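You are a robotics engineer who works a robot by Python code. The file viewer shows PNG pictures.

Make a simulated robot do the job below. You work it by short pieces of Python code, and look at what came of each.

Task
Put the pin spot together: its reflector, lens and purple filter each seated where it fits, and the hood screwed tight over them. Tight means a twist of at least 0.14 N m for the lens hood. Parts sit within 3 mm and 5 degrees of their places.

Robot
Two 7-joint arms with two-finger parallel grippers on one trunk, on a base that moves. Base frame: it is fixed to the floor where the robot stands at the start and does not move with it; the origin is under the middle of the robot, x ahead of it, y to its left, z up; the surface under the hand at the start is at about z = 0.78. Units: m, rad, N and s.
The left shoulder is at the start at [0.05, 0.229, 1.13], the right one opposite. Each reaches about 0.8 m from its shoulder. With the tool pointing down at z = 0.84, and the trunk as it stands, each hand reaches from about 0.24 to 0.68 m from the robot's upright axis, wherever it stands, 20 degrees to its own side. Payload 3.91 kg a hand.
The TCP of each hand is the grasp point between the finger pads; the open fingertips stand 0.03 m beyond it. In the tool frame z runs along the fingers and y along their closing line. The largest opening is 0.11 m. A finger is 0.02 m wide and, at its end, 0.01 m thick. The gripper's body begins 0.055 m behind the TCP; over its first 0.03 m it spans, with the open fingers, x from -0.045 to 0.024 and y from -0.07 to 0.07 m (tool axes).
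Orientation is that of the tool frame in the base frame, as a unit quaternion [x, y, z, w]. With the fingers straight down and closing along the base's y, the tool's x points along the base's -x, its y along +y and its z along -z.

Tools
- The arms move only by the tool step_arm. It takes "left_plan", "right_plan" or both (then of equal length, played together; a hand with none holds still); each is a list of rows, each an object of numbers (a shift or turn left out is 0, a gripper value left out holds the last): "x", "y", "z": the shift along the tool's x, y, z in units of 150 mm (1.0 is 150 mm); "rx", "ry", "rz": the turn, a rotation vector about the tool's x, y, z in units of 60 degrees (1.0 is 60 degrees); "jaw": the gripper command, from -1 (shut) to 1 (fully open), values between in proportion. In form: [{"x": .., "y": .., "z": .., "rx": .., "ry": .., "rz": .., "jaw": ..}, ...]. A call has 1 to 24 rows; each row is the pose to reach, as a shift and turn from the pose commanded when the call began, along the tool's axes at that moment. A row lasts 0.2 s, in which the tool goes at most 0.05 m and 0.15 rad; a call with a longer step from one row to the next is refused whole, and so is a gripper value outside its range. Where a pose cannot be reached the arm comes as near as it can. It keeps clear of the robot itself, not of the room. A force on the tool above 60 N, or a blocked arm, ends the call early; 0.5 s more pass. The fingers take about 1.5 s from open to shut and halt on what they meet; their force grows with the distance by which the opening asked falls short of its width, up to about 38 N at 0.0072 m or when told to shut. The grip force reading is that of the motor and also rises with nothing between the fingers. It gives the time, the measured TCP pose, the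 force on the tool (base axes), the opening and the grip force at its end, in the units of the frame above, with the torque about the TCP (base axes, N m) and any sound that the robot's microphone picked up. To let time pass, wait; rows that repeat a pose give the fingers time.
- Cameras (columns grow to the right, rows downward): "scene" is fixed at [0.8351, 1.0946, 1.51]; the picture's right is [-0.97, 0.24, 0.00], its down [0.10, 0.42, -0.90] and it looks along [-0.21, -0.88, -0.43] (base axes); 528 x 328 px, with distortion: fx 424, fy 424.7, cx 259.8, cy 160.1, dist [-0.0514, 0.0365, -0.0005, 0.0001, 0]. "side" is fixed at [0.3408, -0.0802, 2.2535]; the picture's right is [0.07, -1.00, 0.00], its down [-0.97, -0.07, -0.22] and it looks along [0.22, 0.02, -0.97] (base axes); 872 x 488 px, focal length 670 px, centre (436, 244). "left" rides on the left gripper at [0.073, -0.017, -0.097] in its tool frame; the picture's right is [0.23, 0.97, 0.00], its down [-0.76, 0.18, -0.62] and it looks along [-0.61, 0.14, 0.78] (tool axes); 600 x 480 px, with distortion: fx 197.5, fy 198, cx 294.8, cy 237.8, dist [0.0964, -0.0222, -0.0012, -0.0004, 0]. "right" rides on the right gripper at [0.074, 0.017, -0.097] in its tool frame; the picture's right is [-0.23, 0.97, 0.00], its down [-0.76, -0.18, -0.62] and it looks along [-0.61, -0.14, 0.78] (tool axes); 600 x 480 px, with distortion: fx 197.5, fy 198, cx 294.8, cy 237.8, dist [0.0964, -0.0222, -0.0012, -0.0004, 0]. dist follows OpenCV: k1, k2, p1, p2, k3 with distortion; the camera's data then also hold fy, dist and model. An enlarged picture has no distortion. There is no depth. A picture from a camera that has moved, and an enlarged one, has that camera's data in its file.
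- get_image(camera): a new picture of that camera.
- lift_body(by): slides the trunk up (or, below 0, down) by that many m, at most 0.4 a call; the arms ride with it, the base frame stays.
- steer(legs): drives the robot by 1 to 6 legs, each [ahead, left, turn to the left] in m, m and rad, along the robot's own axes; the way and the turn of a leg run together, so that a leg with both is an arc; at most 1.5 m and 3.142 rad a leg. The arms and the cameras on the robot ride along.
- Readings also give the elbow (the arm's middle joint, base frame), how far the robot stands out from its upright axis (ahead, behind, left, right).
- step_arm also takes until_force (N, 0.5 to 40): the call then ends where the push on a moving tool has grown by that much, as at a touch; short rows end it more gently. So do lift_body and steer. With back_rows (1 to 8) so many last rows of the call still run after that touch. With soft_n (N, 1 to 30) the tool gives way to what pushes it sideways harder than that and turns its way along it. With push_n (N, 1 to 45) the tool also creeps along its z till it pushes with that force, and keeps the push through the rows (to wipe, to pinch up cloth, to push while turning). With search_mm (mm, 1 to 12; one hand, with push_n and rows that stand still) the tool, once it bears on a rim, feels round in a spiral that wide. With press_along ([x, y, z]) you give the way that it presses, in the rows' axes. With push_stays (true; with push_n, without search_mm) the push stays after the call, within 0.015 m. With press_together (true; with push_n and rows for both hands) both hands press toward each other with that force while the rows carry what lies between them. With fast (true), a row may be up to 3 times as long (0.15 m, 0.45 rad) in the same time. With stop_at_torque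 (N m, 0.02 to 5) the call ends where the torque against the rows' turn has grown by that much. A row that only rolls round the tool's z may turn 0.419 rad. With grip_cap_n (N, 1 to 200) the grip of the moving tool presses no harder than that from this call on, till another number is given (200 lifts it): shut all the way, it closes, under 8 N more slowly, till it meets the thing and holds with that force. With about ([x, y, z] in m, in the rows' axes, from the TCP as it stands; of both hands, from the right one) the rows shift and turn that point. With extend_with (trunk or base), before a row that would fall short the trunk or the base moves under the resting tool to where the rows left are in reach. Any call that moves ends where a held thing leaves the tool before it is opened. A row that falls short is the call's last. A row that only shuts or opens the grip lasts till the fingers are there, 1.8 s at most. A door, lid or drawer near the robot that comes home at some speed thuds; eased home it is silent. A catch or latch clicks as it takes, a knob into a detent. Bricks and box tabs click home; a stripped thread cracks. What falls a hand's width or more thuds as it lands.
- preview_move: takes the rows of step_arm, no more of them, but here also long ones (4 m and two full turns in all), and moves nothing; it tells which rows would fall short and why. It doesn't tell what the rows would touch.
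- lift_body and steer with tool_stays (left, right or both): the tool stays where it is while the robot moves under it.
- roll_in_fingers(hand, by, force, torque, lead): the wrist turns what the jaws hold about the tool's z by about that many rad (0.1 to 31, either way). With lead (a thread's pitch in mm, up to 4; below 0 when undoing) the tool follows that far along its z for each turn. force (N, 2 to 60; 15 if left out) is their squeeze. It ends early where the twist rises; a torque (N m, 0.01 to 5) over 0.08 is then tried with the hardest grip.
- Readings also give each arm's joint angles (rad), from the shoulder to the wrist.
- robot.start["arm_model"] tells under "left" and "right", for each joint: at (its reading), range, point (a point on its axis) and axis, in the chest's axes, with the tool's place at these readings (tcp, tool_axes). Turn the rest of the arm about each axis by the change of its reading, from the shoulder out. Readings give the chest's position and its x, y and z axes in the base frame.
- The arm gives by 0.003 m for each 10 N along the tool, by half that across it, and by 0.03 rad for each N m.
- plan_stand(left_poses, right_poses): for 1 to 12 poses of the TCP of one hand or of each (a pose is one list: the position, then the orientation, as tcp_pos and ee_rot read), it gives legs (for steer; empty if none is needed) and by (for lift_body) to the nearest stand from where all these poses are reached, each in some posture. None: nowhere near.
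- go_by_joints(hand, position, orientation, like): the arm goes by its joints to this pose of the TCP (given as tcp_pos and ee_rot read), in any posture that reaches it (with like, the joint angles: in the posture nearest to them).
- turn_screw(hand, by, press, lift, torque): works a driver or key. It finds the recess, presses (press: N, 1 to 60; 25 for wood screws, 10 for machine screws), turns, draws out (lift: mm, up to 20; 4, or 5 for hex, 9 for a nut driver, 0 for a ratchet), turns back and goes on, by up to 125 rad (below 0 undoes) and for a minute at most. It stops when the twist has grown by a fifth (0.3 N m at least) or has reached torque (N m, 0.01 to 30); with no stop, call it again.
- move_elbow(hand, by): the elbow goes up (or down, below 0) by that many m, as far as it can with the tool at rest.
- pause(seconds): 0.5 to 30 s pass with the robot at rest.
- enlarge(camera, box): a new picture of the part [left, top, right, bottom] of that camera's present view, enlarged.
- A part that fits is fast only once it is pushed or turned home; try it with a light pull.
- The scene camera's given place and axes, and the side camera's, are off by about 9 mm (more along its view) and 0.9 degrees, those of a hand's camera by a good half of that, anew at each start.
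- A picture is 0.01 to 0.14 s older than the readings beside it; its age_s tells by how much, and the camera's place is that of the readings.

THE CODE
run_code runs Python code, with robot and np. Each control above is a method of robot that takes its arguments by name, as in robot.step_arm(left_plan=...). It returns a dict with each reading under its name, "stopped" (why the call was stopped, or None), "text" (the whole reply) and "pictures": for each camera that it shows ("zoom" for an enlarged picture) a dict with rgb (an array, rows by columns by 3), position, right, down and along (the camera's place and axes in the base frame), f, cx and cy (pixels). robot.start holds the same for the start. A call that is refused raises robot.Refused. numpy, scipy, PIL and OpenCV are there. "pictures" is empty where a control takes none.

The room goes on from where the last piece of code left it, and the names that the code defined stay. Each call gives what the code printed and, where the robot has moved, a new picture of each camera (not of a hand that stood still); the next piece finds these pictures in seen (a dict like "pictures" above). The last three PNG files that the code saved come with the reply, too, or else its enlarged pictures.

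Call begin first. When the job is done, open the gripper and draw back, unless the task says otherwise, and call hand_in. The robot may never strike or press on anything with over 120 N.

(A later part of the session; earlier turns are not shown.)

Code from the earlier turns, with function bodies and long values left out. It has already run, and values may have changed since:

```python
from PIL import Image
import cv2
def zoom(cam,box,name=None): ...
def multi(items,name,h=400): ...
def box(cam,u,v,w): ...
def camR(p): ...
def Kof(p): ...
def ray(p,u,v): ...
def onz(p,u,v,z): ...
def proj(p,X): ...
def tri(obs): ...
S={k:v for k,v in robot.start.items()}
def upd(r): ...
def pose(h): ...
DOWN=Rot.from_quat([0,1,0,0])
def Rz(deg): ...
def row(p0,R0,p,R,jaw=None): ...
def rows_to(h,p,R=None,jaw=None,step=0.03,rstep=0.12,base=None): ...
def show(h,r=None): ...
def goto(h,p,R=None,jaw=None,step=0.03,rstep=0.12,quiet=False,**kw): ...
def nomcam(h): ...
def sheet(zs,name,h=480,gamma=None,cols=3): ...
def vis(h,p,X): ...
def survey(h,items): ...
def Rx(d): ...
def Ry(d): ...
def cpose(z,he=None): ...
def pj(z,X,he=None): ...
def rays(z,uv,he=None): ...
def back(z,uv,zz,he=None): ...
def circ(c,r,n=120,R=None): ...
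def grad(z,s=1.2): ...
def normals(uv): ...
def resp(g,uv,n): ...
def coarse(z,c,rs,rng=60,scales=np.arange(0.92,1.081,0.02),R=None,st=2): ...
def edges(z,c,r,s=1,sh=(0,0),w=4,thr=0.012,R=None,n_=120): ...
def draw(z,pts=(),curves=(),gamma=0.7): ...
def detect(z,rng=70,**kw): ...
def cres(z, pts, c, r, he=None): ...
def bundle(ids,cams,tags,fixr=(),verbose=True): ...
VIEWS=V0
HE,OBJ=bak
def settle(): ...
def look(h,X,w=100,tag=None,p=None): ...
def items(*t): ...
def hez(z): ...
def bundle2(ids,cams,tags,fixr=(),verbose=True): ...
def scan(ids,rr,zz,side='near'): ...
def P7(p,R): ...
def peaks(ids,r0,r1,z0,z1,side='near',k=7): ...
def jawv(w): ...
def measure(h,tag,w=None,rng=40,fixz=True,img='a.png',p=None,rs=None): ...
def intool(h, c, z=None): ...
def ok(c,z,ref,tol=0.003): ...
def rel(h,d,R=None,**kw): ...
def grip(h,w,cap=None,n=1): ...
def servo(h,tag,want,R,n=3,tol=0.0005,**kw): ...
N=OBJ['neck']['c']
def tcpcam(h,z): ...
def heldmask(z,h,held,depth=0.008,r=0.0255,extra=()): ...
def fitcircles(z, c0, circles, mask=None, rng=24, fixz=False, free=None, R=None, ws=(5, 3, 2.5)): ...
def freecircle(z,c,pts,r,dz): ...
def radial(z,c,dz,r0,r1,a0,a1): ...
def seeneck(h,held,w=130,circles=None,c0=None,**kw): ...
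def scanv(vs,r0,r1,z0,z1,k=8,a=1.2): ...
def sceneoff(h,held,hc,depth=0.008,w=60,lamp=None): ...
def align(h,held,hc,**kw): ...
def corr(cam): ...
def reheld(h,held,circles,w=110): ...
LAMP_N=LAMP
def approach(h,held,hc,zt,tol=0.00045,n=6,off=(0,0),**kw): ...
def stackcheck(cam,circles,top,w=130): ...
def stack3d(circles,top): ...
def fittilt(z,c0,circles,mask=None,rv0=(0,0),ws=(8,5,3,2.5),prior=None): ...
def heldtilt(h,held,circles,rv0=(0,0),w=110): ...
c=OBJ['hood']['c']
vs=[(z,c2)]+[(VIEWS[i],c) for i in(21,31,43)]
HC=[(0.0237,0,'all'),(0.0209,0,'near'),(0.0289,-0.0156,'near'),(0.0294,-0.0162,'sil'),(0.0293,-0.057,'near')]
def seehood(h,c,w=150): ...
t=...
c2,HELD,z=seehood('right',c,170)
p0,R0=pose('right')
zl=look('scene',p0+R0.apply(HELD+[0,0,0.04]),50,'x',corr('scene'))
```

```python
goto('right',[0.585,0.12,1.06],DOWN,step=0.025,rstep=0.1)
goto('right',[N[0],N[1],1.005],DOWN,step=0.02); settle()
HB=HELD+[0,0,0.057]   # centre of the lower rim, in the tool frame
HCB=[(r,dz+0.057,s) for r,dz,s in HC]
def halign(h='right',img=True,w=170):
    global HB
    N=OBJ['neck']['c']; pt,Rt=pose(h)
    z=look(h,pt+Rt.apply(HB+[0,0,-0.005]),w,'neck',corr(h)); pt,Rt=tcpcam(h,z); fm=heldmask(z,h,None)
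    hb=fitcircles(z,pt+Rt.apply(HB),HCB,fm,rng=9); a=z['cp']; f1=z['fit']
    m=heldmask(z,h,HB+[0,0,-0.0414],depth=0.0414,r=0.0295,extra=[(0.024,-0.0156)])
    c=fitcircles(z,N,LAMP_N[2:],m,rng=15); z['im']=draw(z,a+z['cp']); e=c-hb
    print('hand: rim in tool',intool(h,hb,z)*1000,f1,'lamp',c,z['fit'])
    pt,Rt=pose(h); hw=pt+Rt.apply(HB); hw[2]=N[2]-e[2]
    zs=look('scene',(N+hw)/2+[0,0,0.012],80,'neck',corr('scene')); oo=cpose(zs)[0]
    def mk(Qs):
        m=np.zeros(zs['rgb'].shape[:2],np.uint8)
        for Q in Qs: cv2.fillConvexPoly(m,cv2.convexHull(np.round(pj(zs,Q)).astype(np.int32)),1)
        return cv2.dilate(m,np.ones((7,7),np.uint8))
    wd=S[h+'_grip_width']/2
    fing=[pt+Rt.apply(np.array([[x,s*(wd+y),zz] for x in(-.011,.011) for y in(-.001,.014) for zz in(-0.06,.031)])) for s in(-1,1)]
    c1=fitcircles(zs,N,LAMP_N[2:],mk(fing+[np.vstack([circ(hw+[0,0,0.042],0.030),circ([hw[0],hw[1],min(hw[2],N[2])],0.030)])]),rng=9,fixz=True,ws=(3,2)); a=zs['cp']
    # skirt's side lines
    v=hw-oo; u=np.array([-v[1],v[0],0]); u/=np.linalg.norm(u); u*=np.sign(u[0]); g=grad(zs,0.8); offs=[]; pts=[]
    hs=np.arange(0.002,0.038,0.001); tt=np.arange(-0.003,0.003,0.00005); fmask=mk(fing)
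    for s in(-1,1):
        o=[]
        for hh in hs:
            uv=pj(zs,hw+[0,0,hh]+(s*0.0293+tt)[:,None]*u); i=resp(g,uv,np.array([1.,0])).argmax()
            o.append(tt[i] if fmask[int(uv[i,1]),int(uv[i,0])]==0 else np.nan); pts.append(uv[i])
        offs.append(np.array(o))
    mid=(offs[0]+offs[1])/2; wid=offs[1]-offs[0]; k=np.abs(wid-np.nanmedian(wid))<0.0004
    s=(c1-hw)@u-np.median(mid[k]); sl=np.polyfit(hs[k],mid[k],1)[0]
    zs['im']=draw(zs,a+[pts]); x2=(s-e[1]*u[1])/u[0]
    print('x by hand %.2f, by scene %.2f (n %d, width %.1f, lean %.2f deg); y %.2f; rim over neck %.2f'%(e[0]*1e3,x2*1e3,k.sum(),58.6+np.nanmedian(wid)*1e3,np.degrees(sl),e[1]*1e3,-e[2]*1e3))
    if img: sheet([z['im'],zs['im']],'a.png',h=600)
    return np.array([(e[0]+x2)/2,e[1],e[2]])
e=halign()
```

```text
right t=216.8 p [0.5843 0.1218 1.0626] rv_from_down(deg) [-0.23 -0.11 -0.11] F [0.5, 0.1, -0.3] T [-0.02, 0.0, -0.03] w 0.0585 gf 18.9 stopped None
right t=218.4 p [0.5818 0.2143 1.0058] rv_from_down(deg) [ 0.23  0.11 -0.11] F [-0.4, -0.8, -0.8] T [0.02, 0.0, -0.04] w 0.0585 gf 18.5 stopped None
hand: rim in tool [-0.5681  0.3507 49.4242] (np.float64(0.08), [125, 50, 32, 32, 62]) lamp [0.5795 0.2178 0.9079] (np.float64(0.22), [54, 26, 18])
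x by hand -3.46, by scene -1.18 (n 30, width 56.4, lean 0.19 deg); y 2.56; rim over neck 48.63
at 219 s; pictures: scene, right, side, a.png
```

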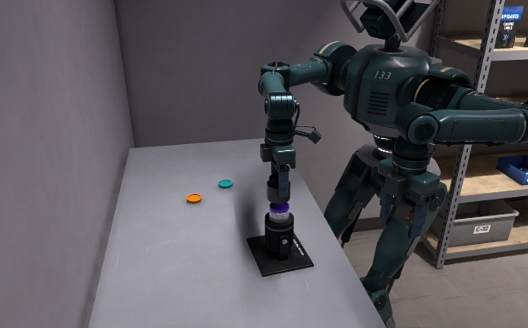

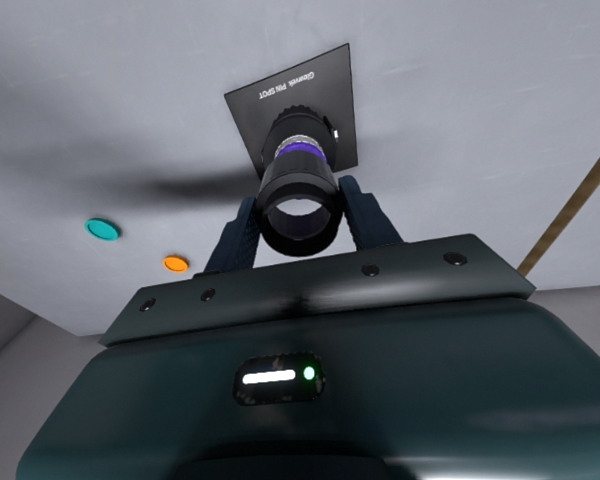

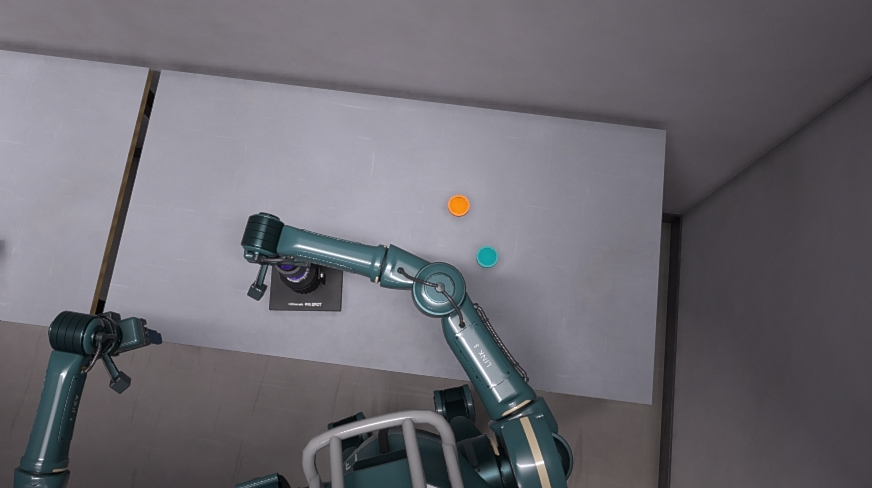

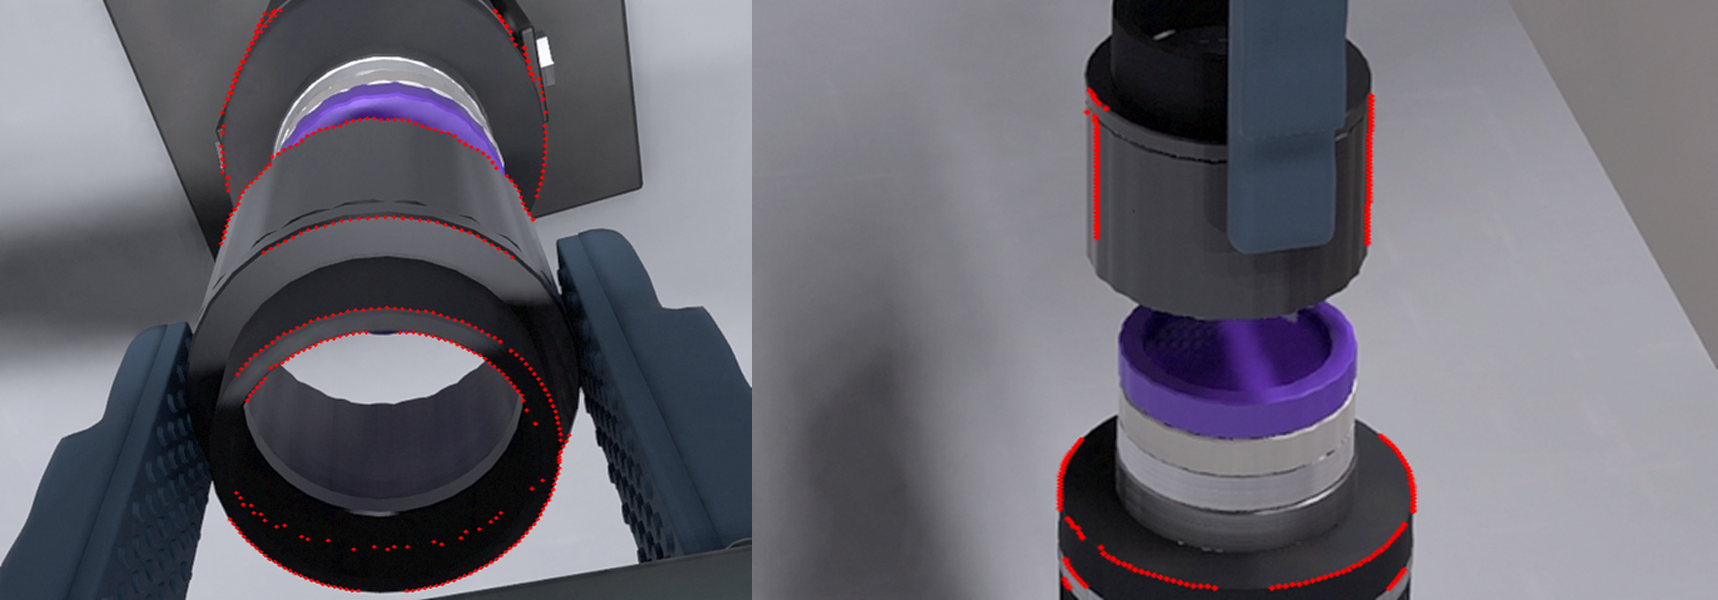

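```python
def halign(h='right',img=True):
    N=OBJ['neck']['c']; pt,Rt=pose(h); p=corr(h)
    zh=look(h,pt+Rt.apply(HB+[0,0,-0.035]),170,'held',p); pt,Rt=tcpcam(h,zh); fm=heldmask(zh,h,None)
    hb=fitcircles(zh,pt+Rt.apply(HB),HCB,fm,rng=9); f1=zh['fit']
    z=look(h,N+[0,0,-0.02],120,'neck',p)
    m=heldmask(z,h,HB+[0,0,-0.0414],depth=0.0414,r=0.0295,extra=[(0.024,-0.0156)])
    c=fitcircles(z,N,LAMP_N[2:],m,rng=21); e=c-hb
    print('hand: rim in tool',intool(h,hb,z)*1000,f1,'lamp',c,z['fit'])
    hw=N-e; pt=pt+(N-c)
    zs=look('scene',(N+hw)/2+[0,0,0.005],80,'neck',corr('scene')); oo=cpose(zs)[0]
    def mk(Qs):
        m=np.zeros(zs['rgb'].shape[:2],np.uint8)
        for Q in Qs: cv2.fillConvexPoly(m,cv2.convexHull(np.round(pj(zs,Q)).astype(np.int32)),1)
        return cv2.dilate(m,np.ones((7,7),np.uint8))
    wd=S[h+'_grip_width']/2
    fing=[pt+Rt.apply(np.array([[x,s*(wd+y),zz] for x in(-.011,.011) for y in(-.001,.014) for zz in(-0.06,.031)])) for s in(-1,1)]
    c1=fitcircles(zs,N,LAMP_N[2:],mk(fing+[np.vstack([circ(hw+[0,0,0.042],0.030),circ([hw[0],hw[1],min(hw[2],N[2])],0.030)])]),rng=9,fixz=True,ws=(3,2)); a=zs['cp']
    v=hw-oo; u=np.array([-v[1],v[0],0]); u/=np.linalg.norm(u); u*=np.sign(u[0]); g=grad(zs,0.8); offs=[]; pts=[]
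    hs=np.arange(0.002,0.038,0.001); tt=np.arange(-0.002,0.002,0.00005)
    for s in(-1,1):
        o=[]
        for hh in hs:
            uv=pj(zs,hw+[0,0,hh]+s*(0.0293+tt)[:,None]*u); v=resp(g,uv,np.array([1.,0]))
            pk=[i for i in range(1,len(tt)-1) if v[i]>=v[i-1] and v[i]>=v[i+1] and v[i]>0.45*v.max()] or [v.argmax()]
            i=pk[-1]; o.append(s*tt[i]); pts.append(uv[i])
        offs.append(np.array(o))
    mid=(offs[0]+offs[1])/2; wid=offs[1]-offs[0]; k=np.abs(wid-np.nanmedian(wid))<0.0004
    s=(c1-hw)@u-np.median(mid[k]); sl=np.polyfit(hs[k],mid[k],1)[0]
    zs['im']=draw(zs,a+[pts]); x2=(s-e[1]*u[1])/u[0]
    print('x by hand %.2f, by scene %.2f (n %d, width %.1f, lean %.2f deg); y %.2f; rim over neck %.2f'%(e[0]*1e3,x2*1e3,k.sum(),58.6+np.nanmedian(wid)*1e3,np.degrees(sl),e[1]*1e3,-e[2]*1e3))
    if img: sheet([z['im'],zs['im']],'a.png',h=600)
    return np.array([(e[0]+x2)/2,e[1],e[2]])
e=halign()
r=rel('right',[0.8*e[0],0.8*e[1],e[2]+0.032],step=0.003,until_force=3); settle()
e=halign()
```

```text
hand: rim in tool [-0.5614  0.3365 49.3974] (np.float64(0.08), [133, 50, 32, 34, 61]) lamp [0.5804 0.2175 0.9083] (np.float64(0.06), [70, 62, 60])
x by hand -2.61, by scene -2.35 (n 35, width 58.6, lean 0.12 deg); y 2.32; rim over neck 48.24
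right t=220.5 p [0.5786 0.2174 0.99  ] rv_from_down(deg) [ 0.23  0.11 -0.11] F [-0.7, -0.4, -1.5] T [0.03, -0.01, 0.03] w 0.0585 gf 18.4 stopped None
hand: rim in tool [-0.6321  0.3649 49.443 ] (np.float64(0.08), [132, 56, 33, 38, 63]) lamp [0.5795 0.218  0.9086] (np.float64(0.05), [79, 62, 61])
x by hand 0.08, by scene 0.39 (n 33, width 58.5, lean 0.08 deg); y -1.55; rim over neck 32.10
at 221 s; pictures: scene, right, side, a.png
```

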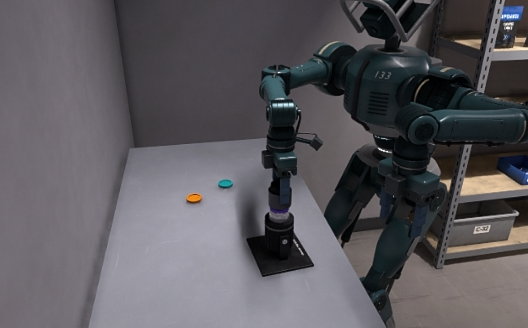

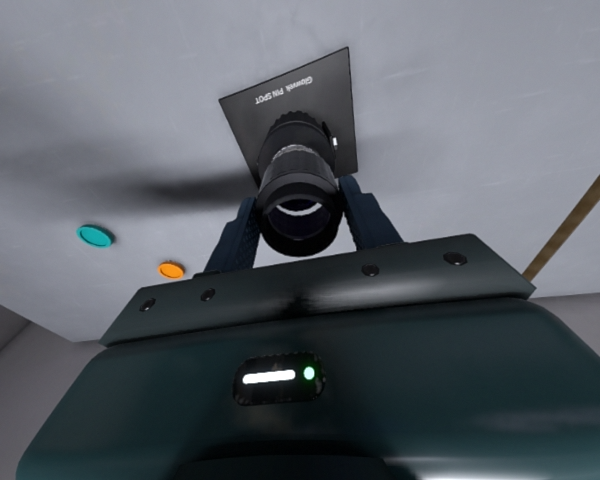

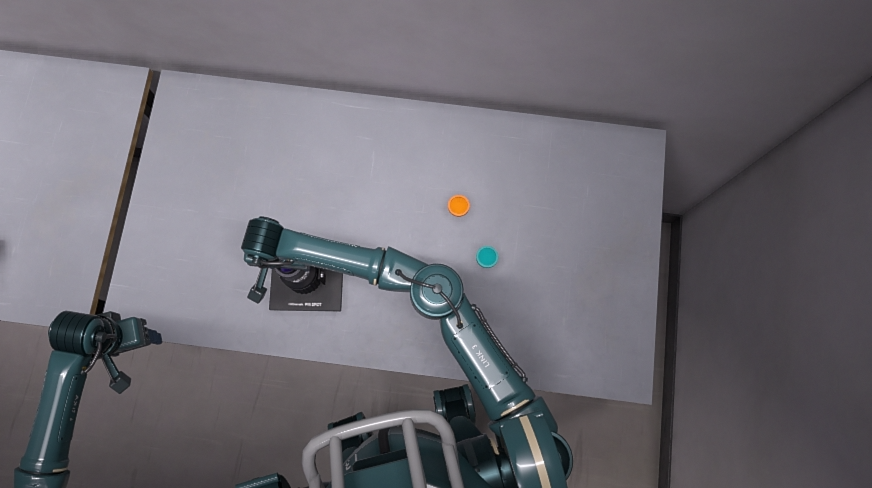

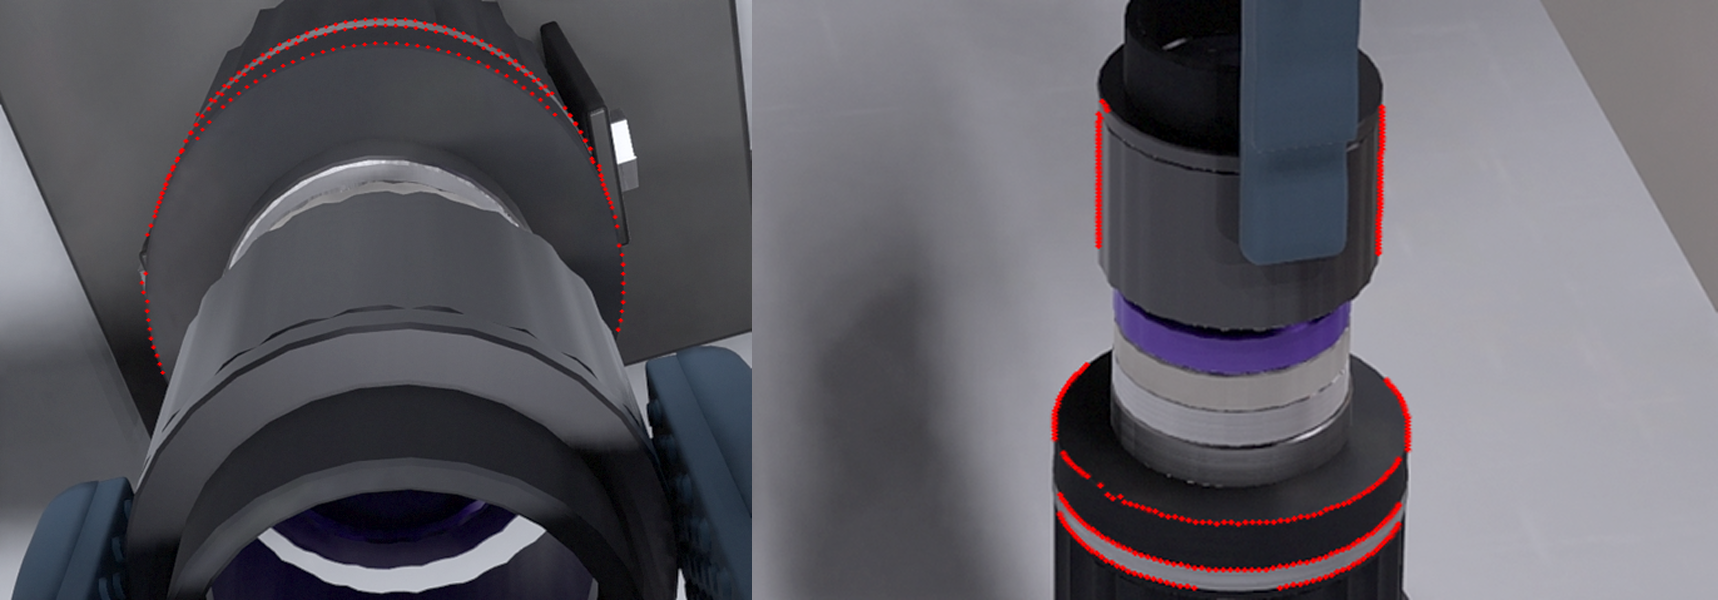

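```python
def hcentre(e,zt=None,tol=0.00055,n=6,off=(0.0002,0.0002)):
    for k in range(n):
        d=e[:2]+off; L=np.hypot(*d); dz=0 if zt is None else e[2]+zt
        if L<tol and abs(dz)<0.0012: break
        d=d*max(0.75,min(1,0.00055/L))
        r=rel('right',[d[0],d[1],dz if abs(dz)>0.0008 else 0],step=0.001,until_force=3); settle()
        e=halign()
        if r['stopped']: break
    return e
e=hcentre(e,0.029)
if np.hypot(*(e[:2]+0.0002))<0.0007:
    r=rel('right',[0.5*e[0],0.5*e[1],-0.007],step=0.0006,until_force=2.5); settle()
    e=halign()
```

```text
right t=222.0 p [0.5794 0.2179 0.9847] rv_from_down(deg) [ 0.23  0.11 -0.11] F [0.5, -0.2, -0.3] T [0.0, -0.01, 0.01] w 0.0585 gf 18.4 stopped None
hand: rim in tool [-0.5806  0.4126 49.3796] (np.float64(0.08), [132, 55, 34, 41, 60]) lamp [0.5804 0.2172 0.9074] (np.float64(0.07), [71, 60, 61])
x by hand 0.14, by scene 0.39 (n 33, width 58.4, lean 0.28 deg); y -0.70; rim over neck 28.56
right t=223.2 p [0.5796 0.2161 0.9865] rv_from_down(deg) [ 0.23  0.11 -0.11] F [-0.1, 0.8, -0.8] T [-0.01, 0.0, -0.03] w 0.0585 gf 18.4 stopped None
hand: rim in tool [-0.6169  0.3025 49.454 ] (np.float64(0.08), [132, 54, 33, 36, 61]) lamp [0.5804 0.2165 0.9081] (np.float64(0.07), [75, 60, 61])
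x by hand -0.51, by scene -0.20 (n 34, width 58.7, lean 0.06 deg); y 0.63; rim over neck 27.97
right t=224.4 p [0.5791 0.2171 0.9853] rv_from_down(deg) [ 0.23  0.11 -0.11] F [0.1, 0.5, -1.3] T [0.0, 0.01, 0.0] w 0.0585 gf 18.0 stopped None
hand: rim in tool [-0.5904  0.4367 49.4363] (np.float64(0.08), [132, 55, 33, 41, 60]) lamp [0.5799 0.2152 0.9079] (np.float64(0.08), [74, 60, 62])
x by hand 0.32, by scene 0.55 (n 33, width 58.5, lean 0.21 deg); y -0.93; rim over neck 28.92
right t=225.5 p [0.5794 0.2156 0.9867] rv_from_down(deg) [ 0.23  0.11 -0.11] F [-0.1, 0.2, -1.2] T [-0.02, 0.06, 0.0] w 0.0585 gf 18.0 stopped None
hand: rim in tool [-0.575   0.3673 49.3941] (np.float64(0.08), [133, 54, 34, 36, 60]) lamp [0.5797 0.2175 0.9068] (np.float64(0.05), [71, 63, 61])
x by hand -0.50, by scene -0.26 (n 34, width 58.7, lean 0.09 deg); y 0.45; rim over neck 28.56
right t=226.4 p [0.5794 0.2156 0.9866] rv_from_down(deg) [ 0.23  0.11 -0.11] F [0.0, 1.0, -1.0] T [0.02, 0.01, 0.0] w 0.0585 gf 18.3 stopped None
hand: rim in tool [-0.6088  0.3814 49.4684] (np.float64(0.08), [133, 55, 33, 35, 59]) lamp [0.5797 0.2175 0.9066] (np.float64(0.07), [71, 61, 60])
x by hand -0.42, by scene -0.06 (n 33, width 58.5, lean 0.11 deg); y 0.34; rim over neck 28.61
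right t=229.9 p [0.5803 0.2162 0.98  ] rv_from_down(deg) [ 0.23  0.11 -0.11] F [-0.6, -0.7, -1.5] T [-0.03, 0.03, 0.01] w 0.0585 gf 18.1 stopped None
hand: rim in tool [-0.529   0.2957 49.3792] (np.float64(0.07), [133, 55, 34, 36, 60]) lamp [0.5805 0.2174 0.9071] (np.float64(0.06), [77, 61, 61])
x by hand -0.65, by scene -0.50 (n 34, width 58.6, lean 0.17 deg); y -0.25; rim over neck 22.75
at 230 s; pictures: scene, right, side, a.png
```

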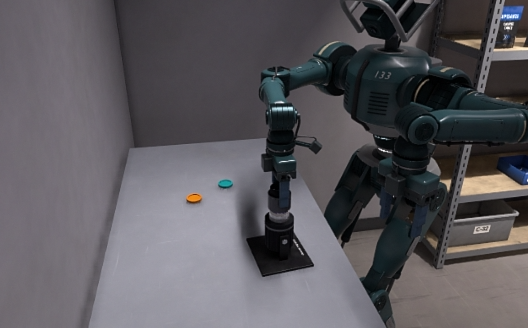

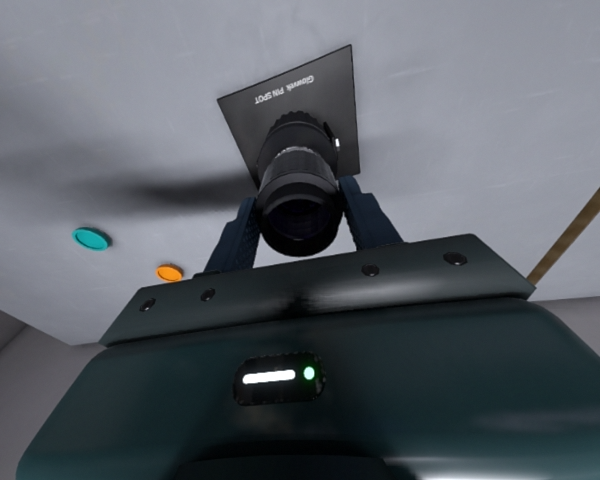

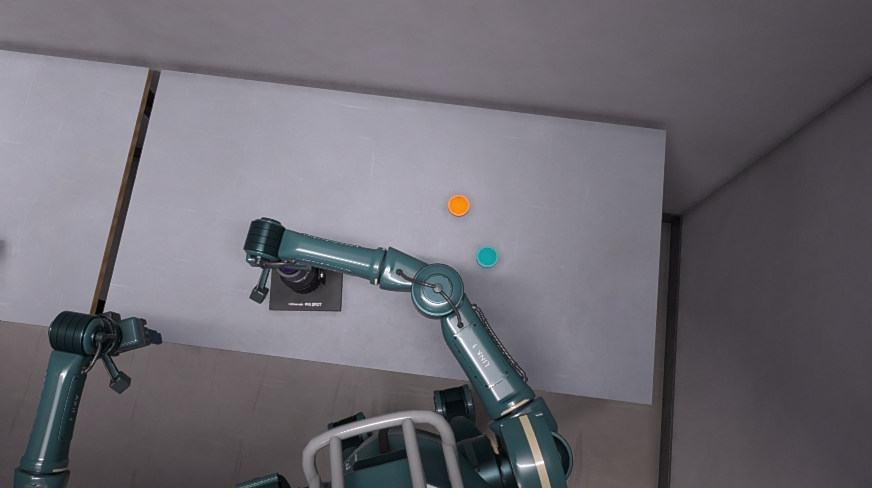

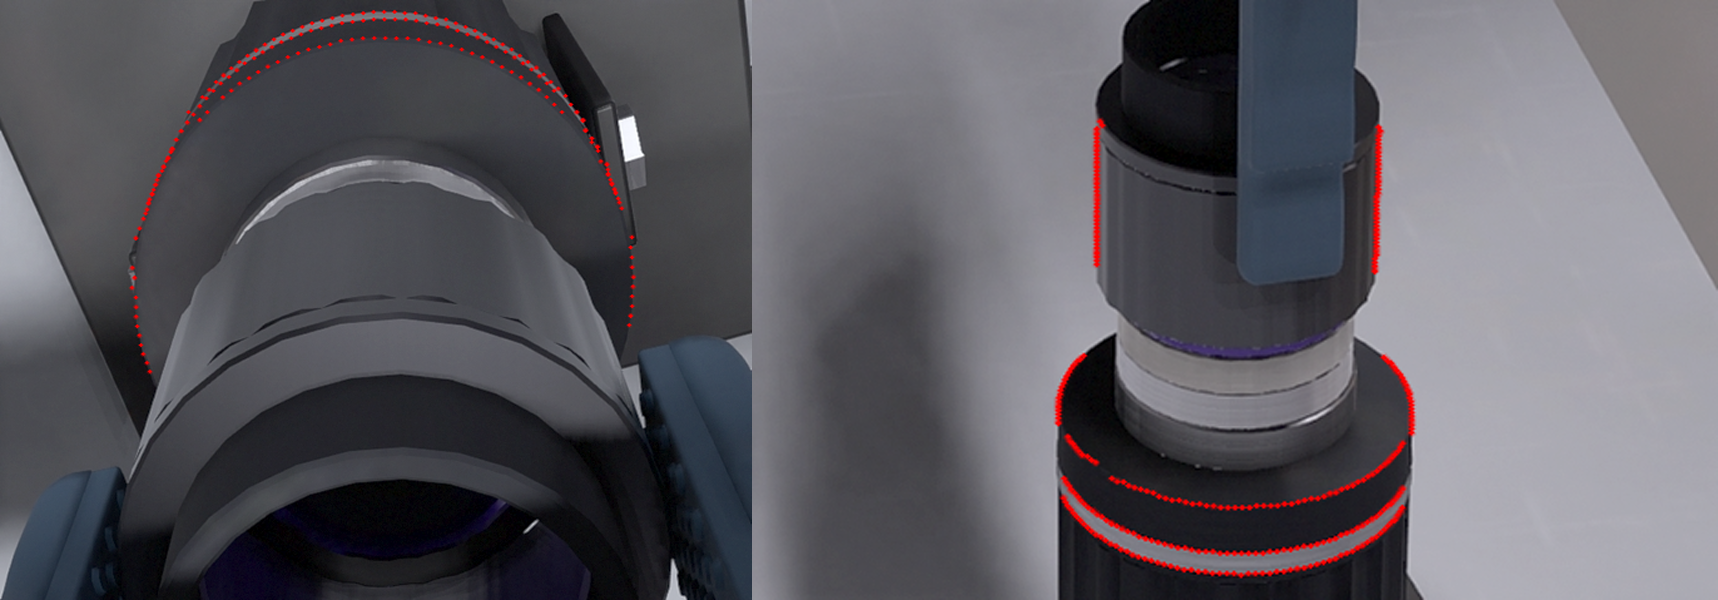

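```python
for k in range(3):
    r=rel('right',[0.5*e[0],0.5*e[1],-0.007],step=0.0007,until_force=2.5); settle()
    e=halign()
    if r['stopped']: break
show('right')
```

```text
right t=233.0 p [0.5809 0.2168 0.9726] rv_from_down(deg) [ 0.23  0.11 -0.11] F [0.2, -0.5, -0.3] T [0.0, -0.01, -0.02] w 0.0585 gf 18.8 stopped None
hand: rim in tool [-0.481   0.3929 49.338 ] (np.float64(0.09), [133, 56, 32, 38, 62]) lamp [0.5807 0.2174 0.9079] (np.float64(0.07), [75, 62, 57])
x by hand -0.38, by scene -0.26 (n 33, width 58.6, lean -0.28 deg); y -0.17; rim over neck 15.54
right t=236.1 p [0.5806 0.217  0.9656] rv_from_down(deg) [ 0.23  0.11 -0.11] F [0.2, 0.1, 0.0] T [0.0, 0.0, 0.0] w 0.0585 gf 18.3 stopped None
hand: rim in tool [-0.5557  0.3704 49.4282] (np.float64(0.08), [133, 56, 30, 38, 56]) lamp [0.5791 0.2182 0.9064] (np.float64(0.06), [75, 47, 41])
x by hand -0.53, by scene -0.30 (n 33, width 58.6, lean 0.17 deg); y -1.05; rim over neck 8.75
right t=239.2 p [0.5786 0.2171 0.9589] rv_from_down(deg) [ 0.23  0.11 -0.11] F [0.2, 0.0, -1.5] T [-0.01, 0.02, 0.01] w 0.0585 gf 18.6 stopped None
hand: rim in tool [-0.5609  0.3628 49.3714] (np.float64(0.08), [133, 55, 32, 40, 63]) lamp [0.58   0.2177 0.9076] (np.float64(0.06), [75, 49, 44])
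x by hand 0.45, by scene 0.64 (n 33, width 58.7, lean 0.30 deg); y -0.53; rim over neck 1.72
right t=239.7 p [0.5786 0.2171 0.9588] rv_from_down(deg) [ 0.23  0.11 -0.11] F [0.6, 0.4, -0.5] T [-0.03, -0.02, 0.02] w 0.0585 gf 18.1 stopped None
at 240 s; pictures: scene, right, side, a.png
```

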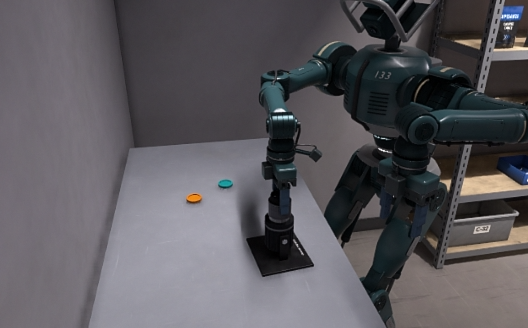

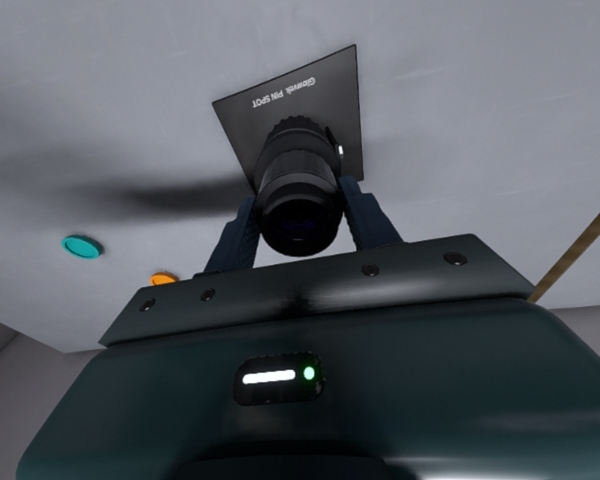

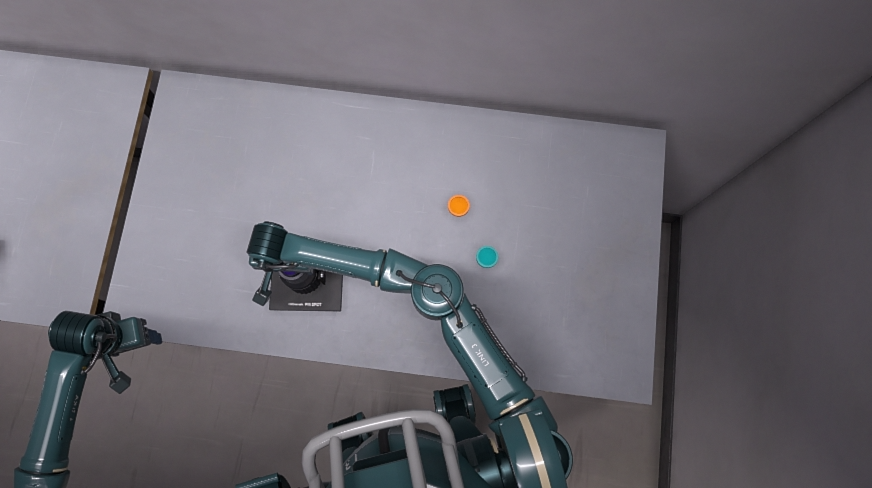

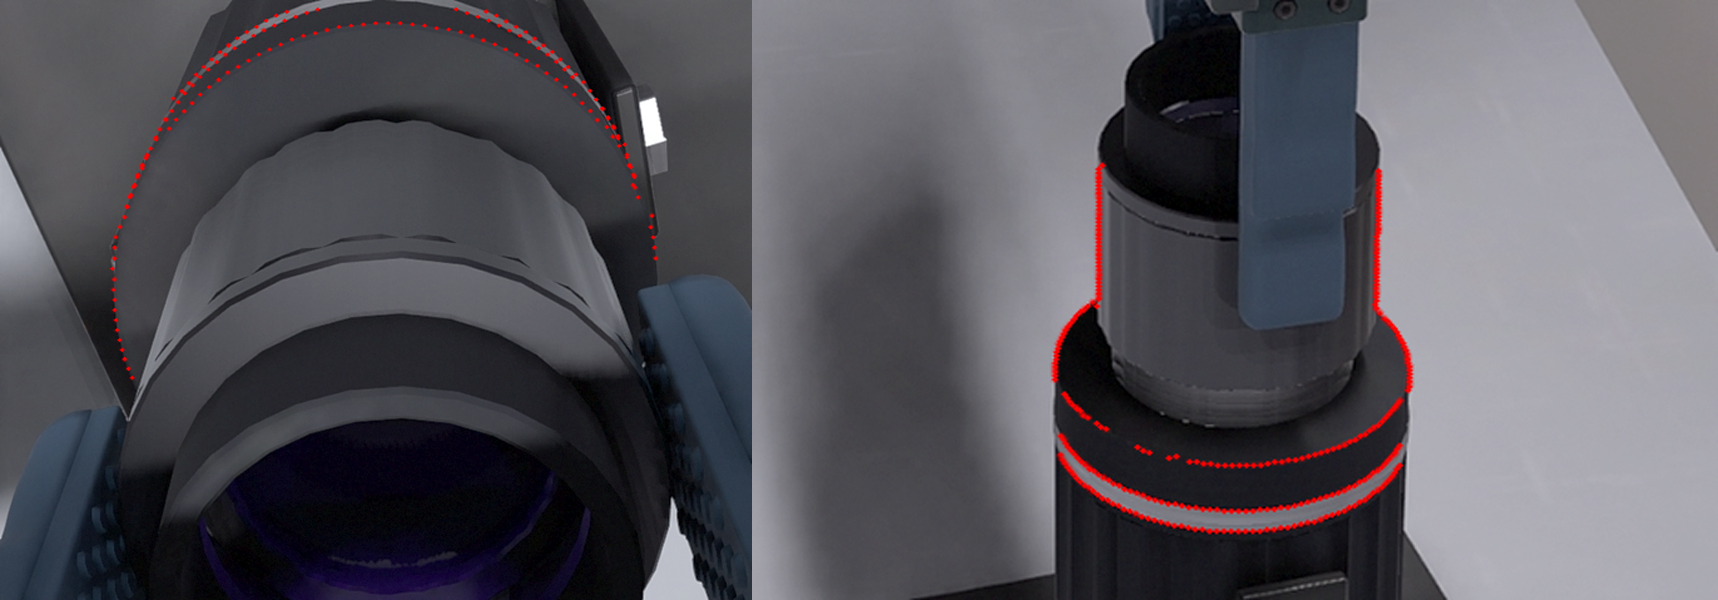

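```python
e=hcentre(e,None,tol=0.0005,n=4,off=(0,0))
r=rel('right',[0.5*e[0],0.5*e[1],-0.009],step=0.0005,until_force=3); print(r['text']); settle()
e=halign(); show('right')
```

```text
right t=240.2 p [0.5805 0.2161 0.9589] rv_from_down(deg) [ 0.23  0.11 -0.11] F [0.0, -0.4, -1.0] T [0.0, 0.0, 0.01] w 0.0585 gf 18.5 stopped None
hand: rim in tool [-0.6066  0.3802 49.4264] (np.float64(0.07), [133, 55, 33, 37, 63]) lamp [0.5804 0.2175 0.9072] (np.float64(0.06), [73, 52, 42])
x by hand -0.42, by scene -0.10 (n 30, width 58.6, lean 0.15 deg); y 0.66; rim over neck 1.31
right t=241.3 p [0.5794 0.2165 0.9574] rv_from_down(deg) [ 0.23  0.11 -0.11] F [-0.9, -0.2, 0.4] T [-0.01, 0.02, -0.02] w 0.0585 gf 18.3 stopped None
hand: rim in tool [-0.6374  0.3341 49.4496] (np.float64(0.08), [133, 56, 33, 36, 63]) lamp [0.5801 0.2173 0.9073] (np.float64(0.05), [71, 48, 44])
x by hand 0.37, by scene 0.62 (n 32, width 58.7, lean 0.27 deg); y -0.51; rim over neck 1.11
right t=242.5 p [0.5802 0.2173 0.9576] rv_from_down(deg) [ 0.23  0.11 -0.11] F [1.1, 0.1, -1.0] T [-0.02, -0.02, 0.01] w 0.0585 gf 18.6 stopped None
hand: rim in tool [-0.5809  0.3771 49.3902] (np.float64(0.08), [133, 54, 33, 41, 63]) lamp [0.5803 0.2181 0.909 ] (np.float64(0.05), [73, 53, 41])
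x by hand -0.39, by scene -0.21 (n 33, width 58.7, lean 0.05 deg); y 0.65; rim over neck 0.86
right t=243.6 p [0.578  0.2156 0.9574] rv_from_down(deg) [ 0.23  0.11 -0.11] F [1.0, -0.4, -1.4] T [-0.03, -0.04, -0.03] w 0.0585 gf 18.0 stopped None
hand: rim in tool [-0.5912  0.3762 49.4022] (np.float64(0.08), [132, 56, 32, 41, 63]) lamp [0.5796 0.217  0.9081] (np.float64(0.06), [74, 50, 44])
x by hand 0.55, by scene 0.79 (n 31, width 58.6, lean -0.10 deg); y 0.34; rim over neck 1.70
right t=247.9 p [0.5799 0.2163 0.9509] rv_from_down(deg) [ 0.11  0.11 -0.11] F [-0.6, 1.7, -2.1] T [-0.06, 0.06, -0.01] w 0.0585 gf 18.5 stopped stopped in row 17 (right hand): the force on the tool changed by as much as was asked; the commanded pose now lies on the row's line, as far along as the tool got
time: 247.9
left_tcp_pos: [0.3993, 0.4694, 1.0391]
left_ee_rot: [-0.174, 0.985, 0.0, -0.003]
left_wrist_force: [-0.9, -0.3, -0.4]
left_wrist_torque: [0.02, -0.02, -0.03]
left_grip_width: 0.0696
left_grip_force: 0.0
left_joint angles: [2.161, 1.267, -2.04, 1.737, -1.389, 1.646, -2.702]
left_elbow: [0.1024, 0.4774, 1.2059]
right_tcp_pos: [0.5799, 0.2163, 0.9509]
right_ee_rot: [0.001, 1.0, 0.001, -0.001]
right_wrist_force: [-0.6, 1.7, -2.1]
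right_wrist_torque: [-0.06, 0.06, -0.01]
right_grip_width: 0.0585
right_grip_force: 18.5
right_joint angles: [1.555, -0.215, -1.587, 0.862, -1.571, 1.552, -1.719]
right_elbow: [0.5187, -0.0787, 1.1446]
right joints allow a turn about the tool's z of: [4.712, -1.222]
trunk travel left (down, up): [-0.371, 0.132]
robot x, y, heading: [0.1384, -0.0615, 0.348]
stands out: [0.556, 0.295, 0.583, 0.295]
chest position: [0.1385, -0.0592, 1.1502]
chest axes: [[0.9411, 0.3382, -0.0001], [-0.3382, 0.9411, -0.0003], [0.0, 0.0003, 1.0]]
stopped in row 17 (right hand): the force on the tool changed by as much as was asked; the commanded pose now lies on the row's line, as far along as the tool got
hand: rim in tool [-0.2665  0.5354 49.2903] (np.float64(0.1), [133, 53, 35, 33, 51]) lamp [0.5815 0.2169 0.9077] (np.float64(0.06), [68, 50, 41])
x by hand 0.22, by scene 0.07 (n 24, width 58.6, lean 0.15 deg); y -0.02; rim over neck -6.44
right t=248.4 p [0.5799 0.2163 0.9509] rv_from_down(deg) [ 0.11  0.23 -0.11] F [-1.4, 2.3, -2.2] T [-0.08, -0.02, 0.03] w 0.0585 gf 18.4 stopped None
at 248 s; pictures: scene, right, side, a.png
```

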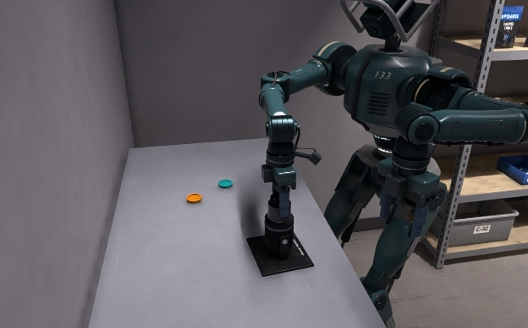

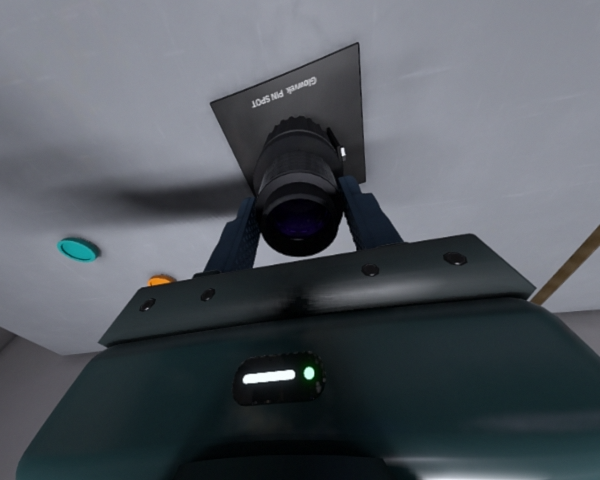

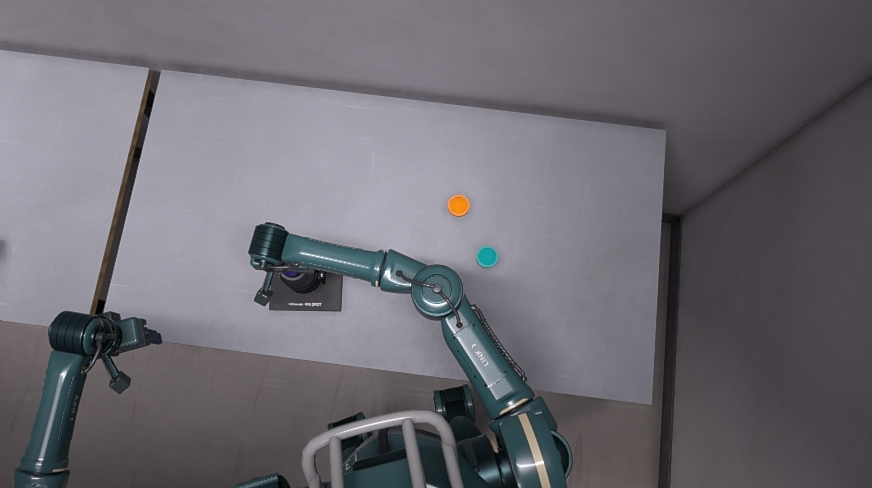

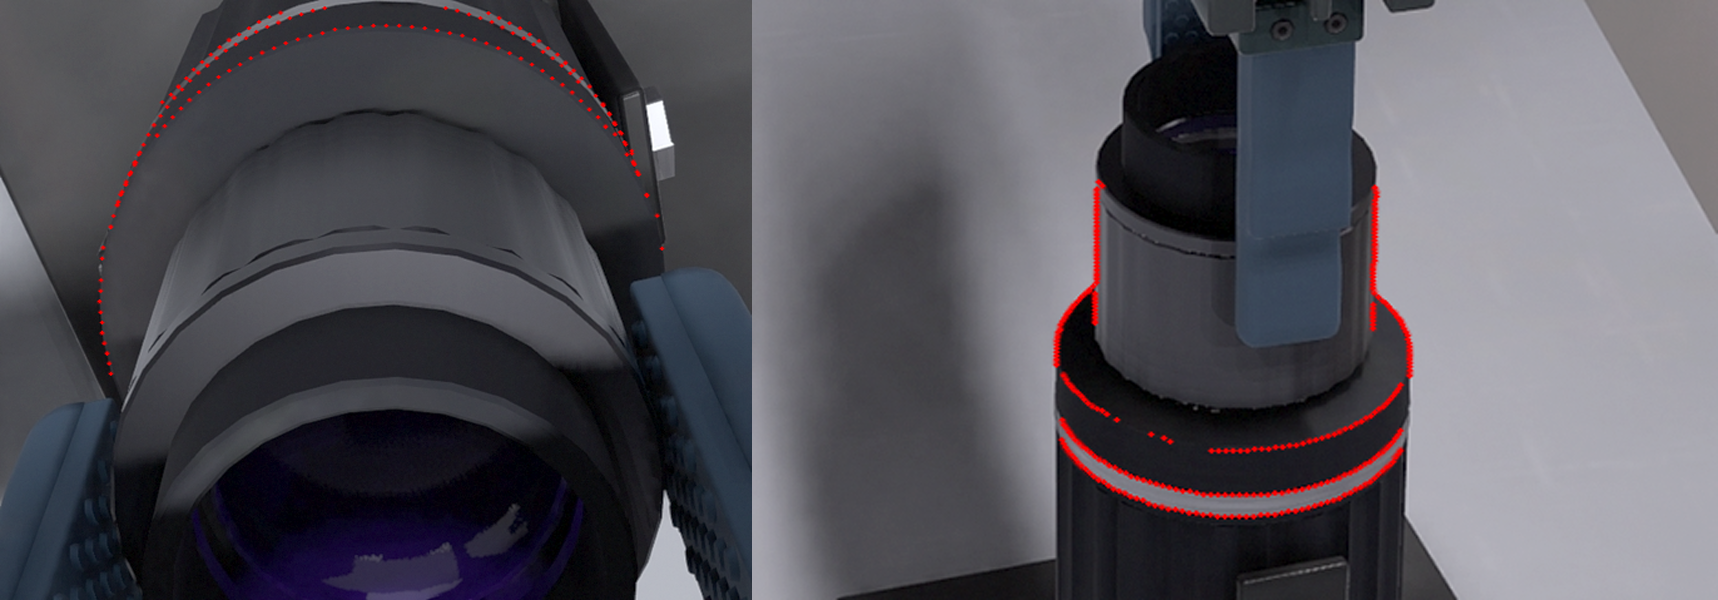

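```python
def yaw(h):
    x=pose(h)[1].apply([-1,0,0]); return np.degrees(np.arctan2(x[1],x[0]))
def turn(ang,per=0.08,tq=0.08,push=3,cap=None,h='right'):
    n=int(np.ceil(abs(ang)/per)); rows=[dict(rz=float(ang*i/n/np.radians(60))) for i in range(1,n+1)]
    kw={}
    if push: kw['push_n']=push
    if tq: kw['stop_at_torque']=tq
    if cap: kw['grip_cap_n']=cap
    r=upd(robot.step_arm(**{h+'_plan':rows},**kw))
    extra=[l for l in r['text'].split('\n') if not l.startswith(('left_','right_','time','trunk','robot x','stands','chest'))]
    print('yaw %.1f'%yaw(h),'p',S[h+'_tcp_pos'],'F',S[h+'_wrist_force'],'T',S[h+'_wrist_torque'],'w',S[h+'_grip_width'],S[h+'_grip_force'],'j7',S[h+'_joint angles'][6],extra); return r
def mean(h='right',s=1.5):
    r=upd(robot.pause(seconds=s)); print('  mean F',r[h+'_wrist_force'],'T',r[h+'_wrist_torque'],'z',r[h+'_tcp_pos'][2]); return r
grip('right',0,cap=9); r=mean(); print(r['text'][-400:])
r=turn(0.8); mean()
def plate():
    z=look('scene',np.array([0.555,0.205,0.785]),90,'plate',corr('scene')); return z
PL0=plate()
```

```text
right t=248.8 p [0.5799 0.2163 0.9509] rv_from_down(deg) [ 0.11  0.23 -0.11] F [-2.5, 0.6, -0.3] T [0.0, -0.03, -0.01] w 0.059 gf 8.2 stopped None
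  mean F [-2.4, 1.4, -0.7] T [0.02, 0.0, 0.0] z 0.9509
right_grip_force: 8.4
right_joint angles: [1.555, -0.216, -1.587, 0.857, -1.571, 1.552, -1.721]
right_elbow: [0.5133, -0.0779, 1.1468]
trunk travel left (down, up): [-0.371, 0.132]
robot x, y, heading: [0.1384, -0.0615, 0.348]
stands out: [0.556, 0.295, 0.583, 0.295]
chest position: [0.1382, -0.0594, 1.1502]
chest axes: [[0.9411, 0.3382, 0.0002], [-0.3382, 0.9411, -0.0002], [-0.0003, 0.0001, 1.0]]
yaw -45.4 p [0.5799, 0.2181, 0.9513] F [-0.5, 3.4, 2.5] T [-0.1, 0.1, 0.04] w 0.059 8.5 j7 -0.932 ["right joints allow a turn about the tool's z of: [3.84, -1.92]"]
  mean F [-1.5, 3.3, 3.7] T [-0.06, 0.05, 0.0] z 0.9513
at 254 s; pictures: scene, right, side, 700_zoom.png
```

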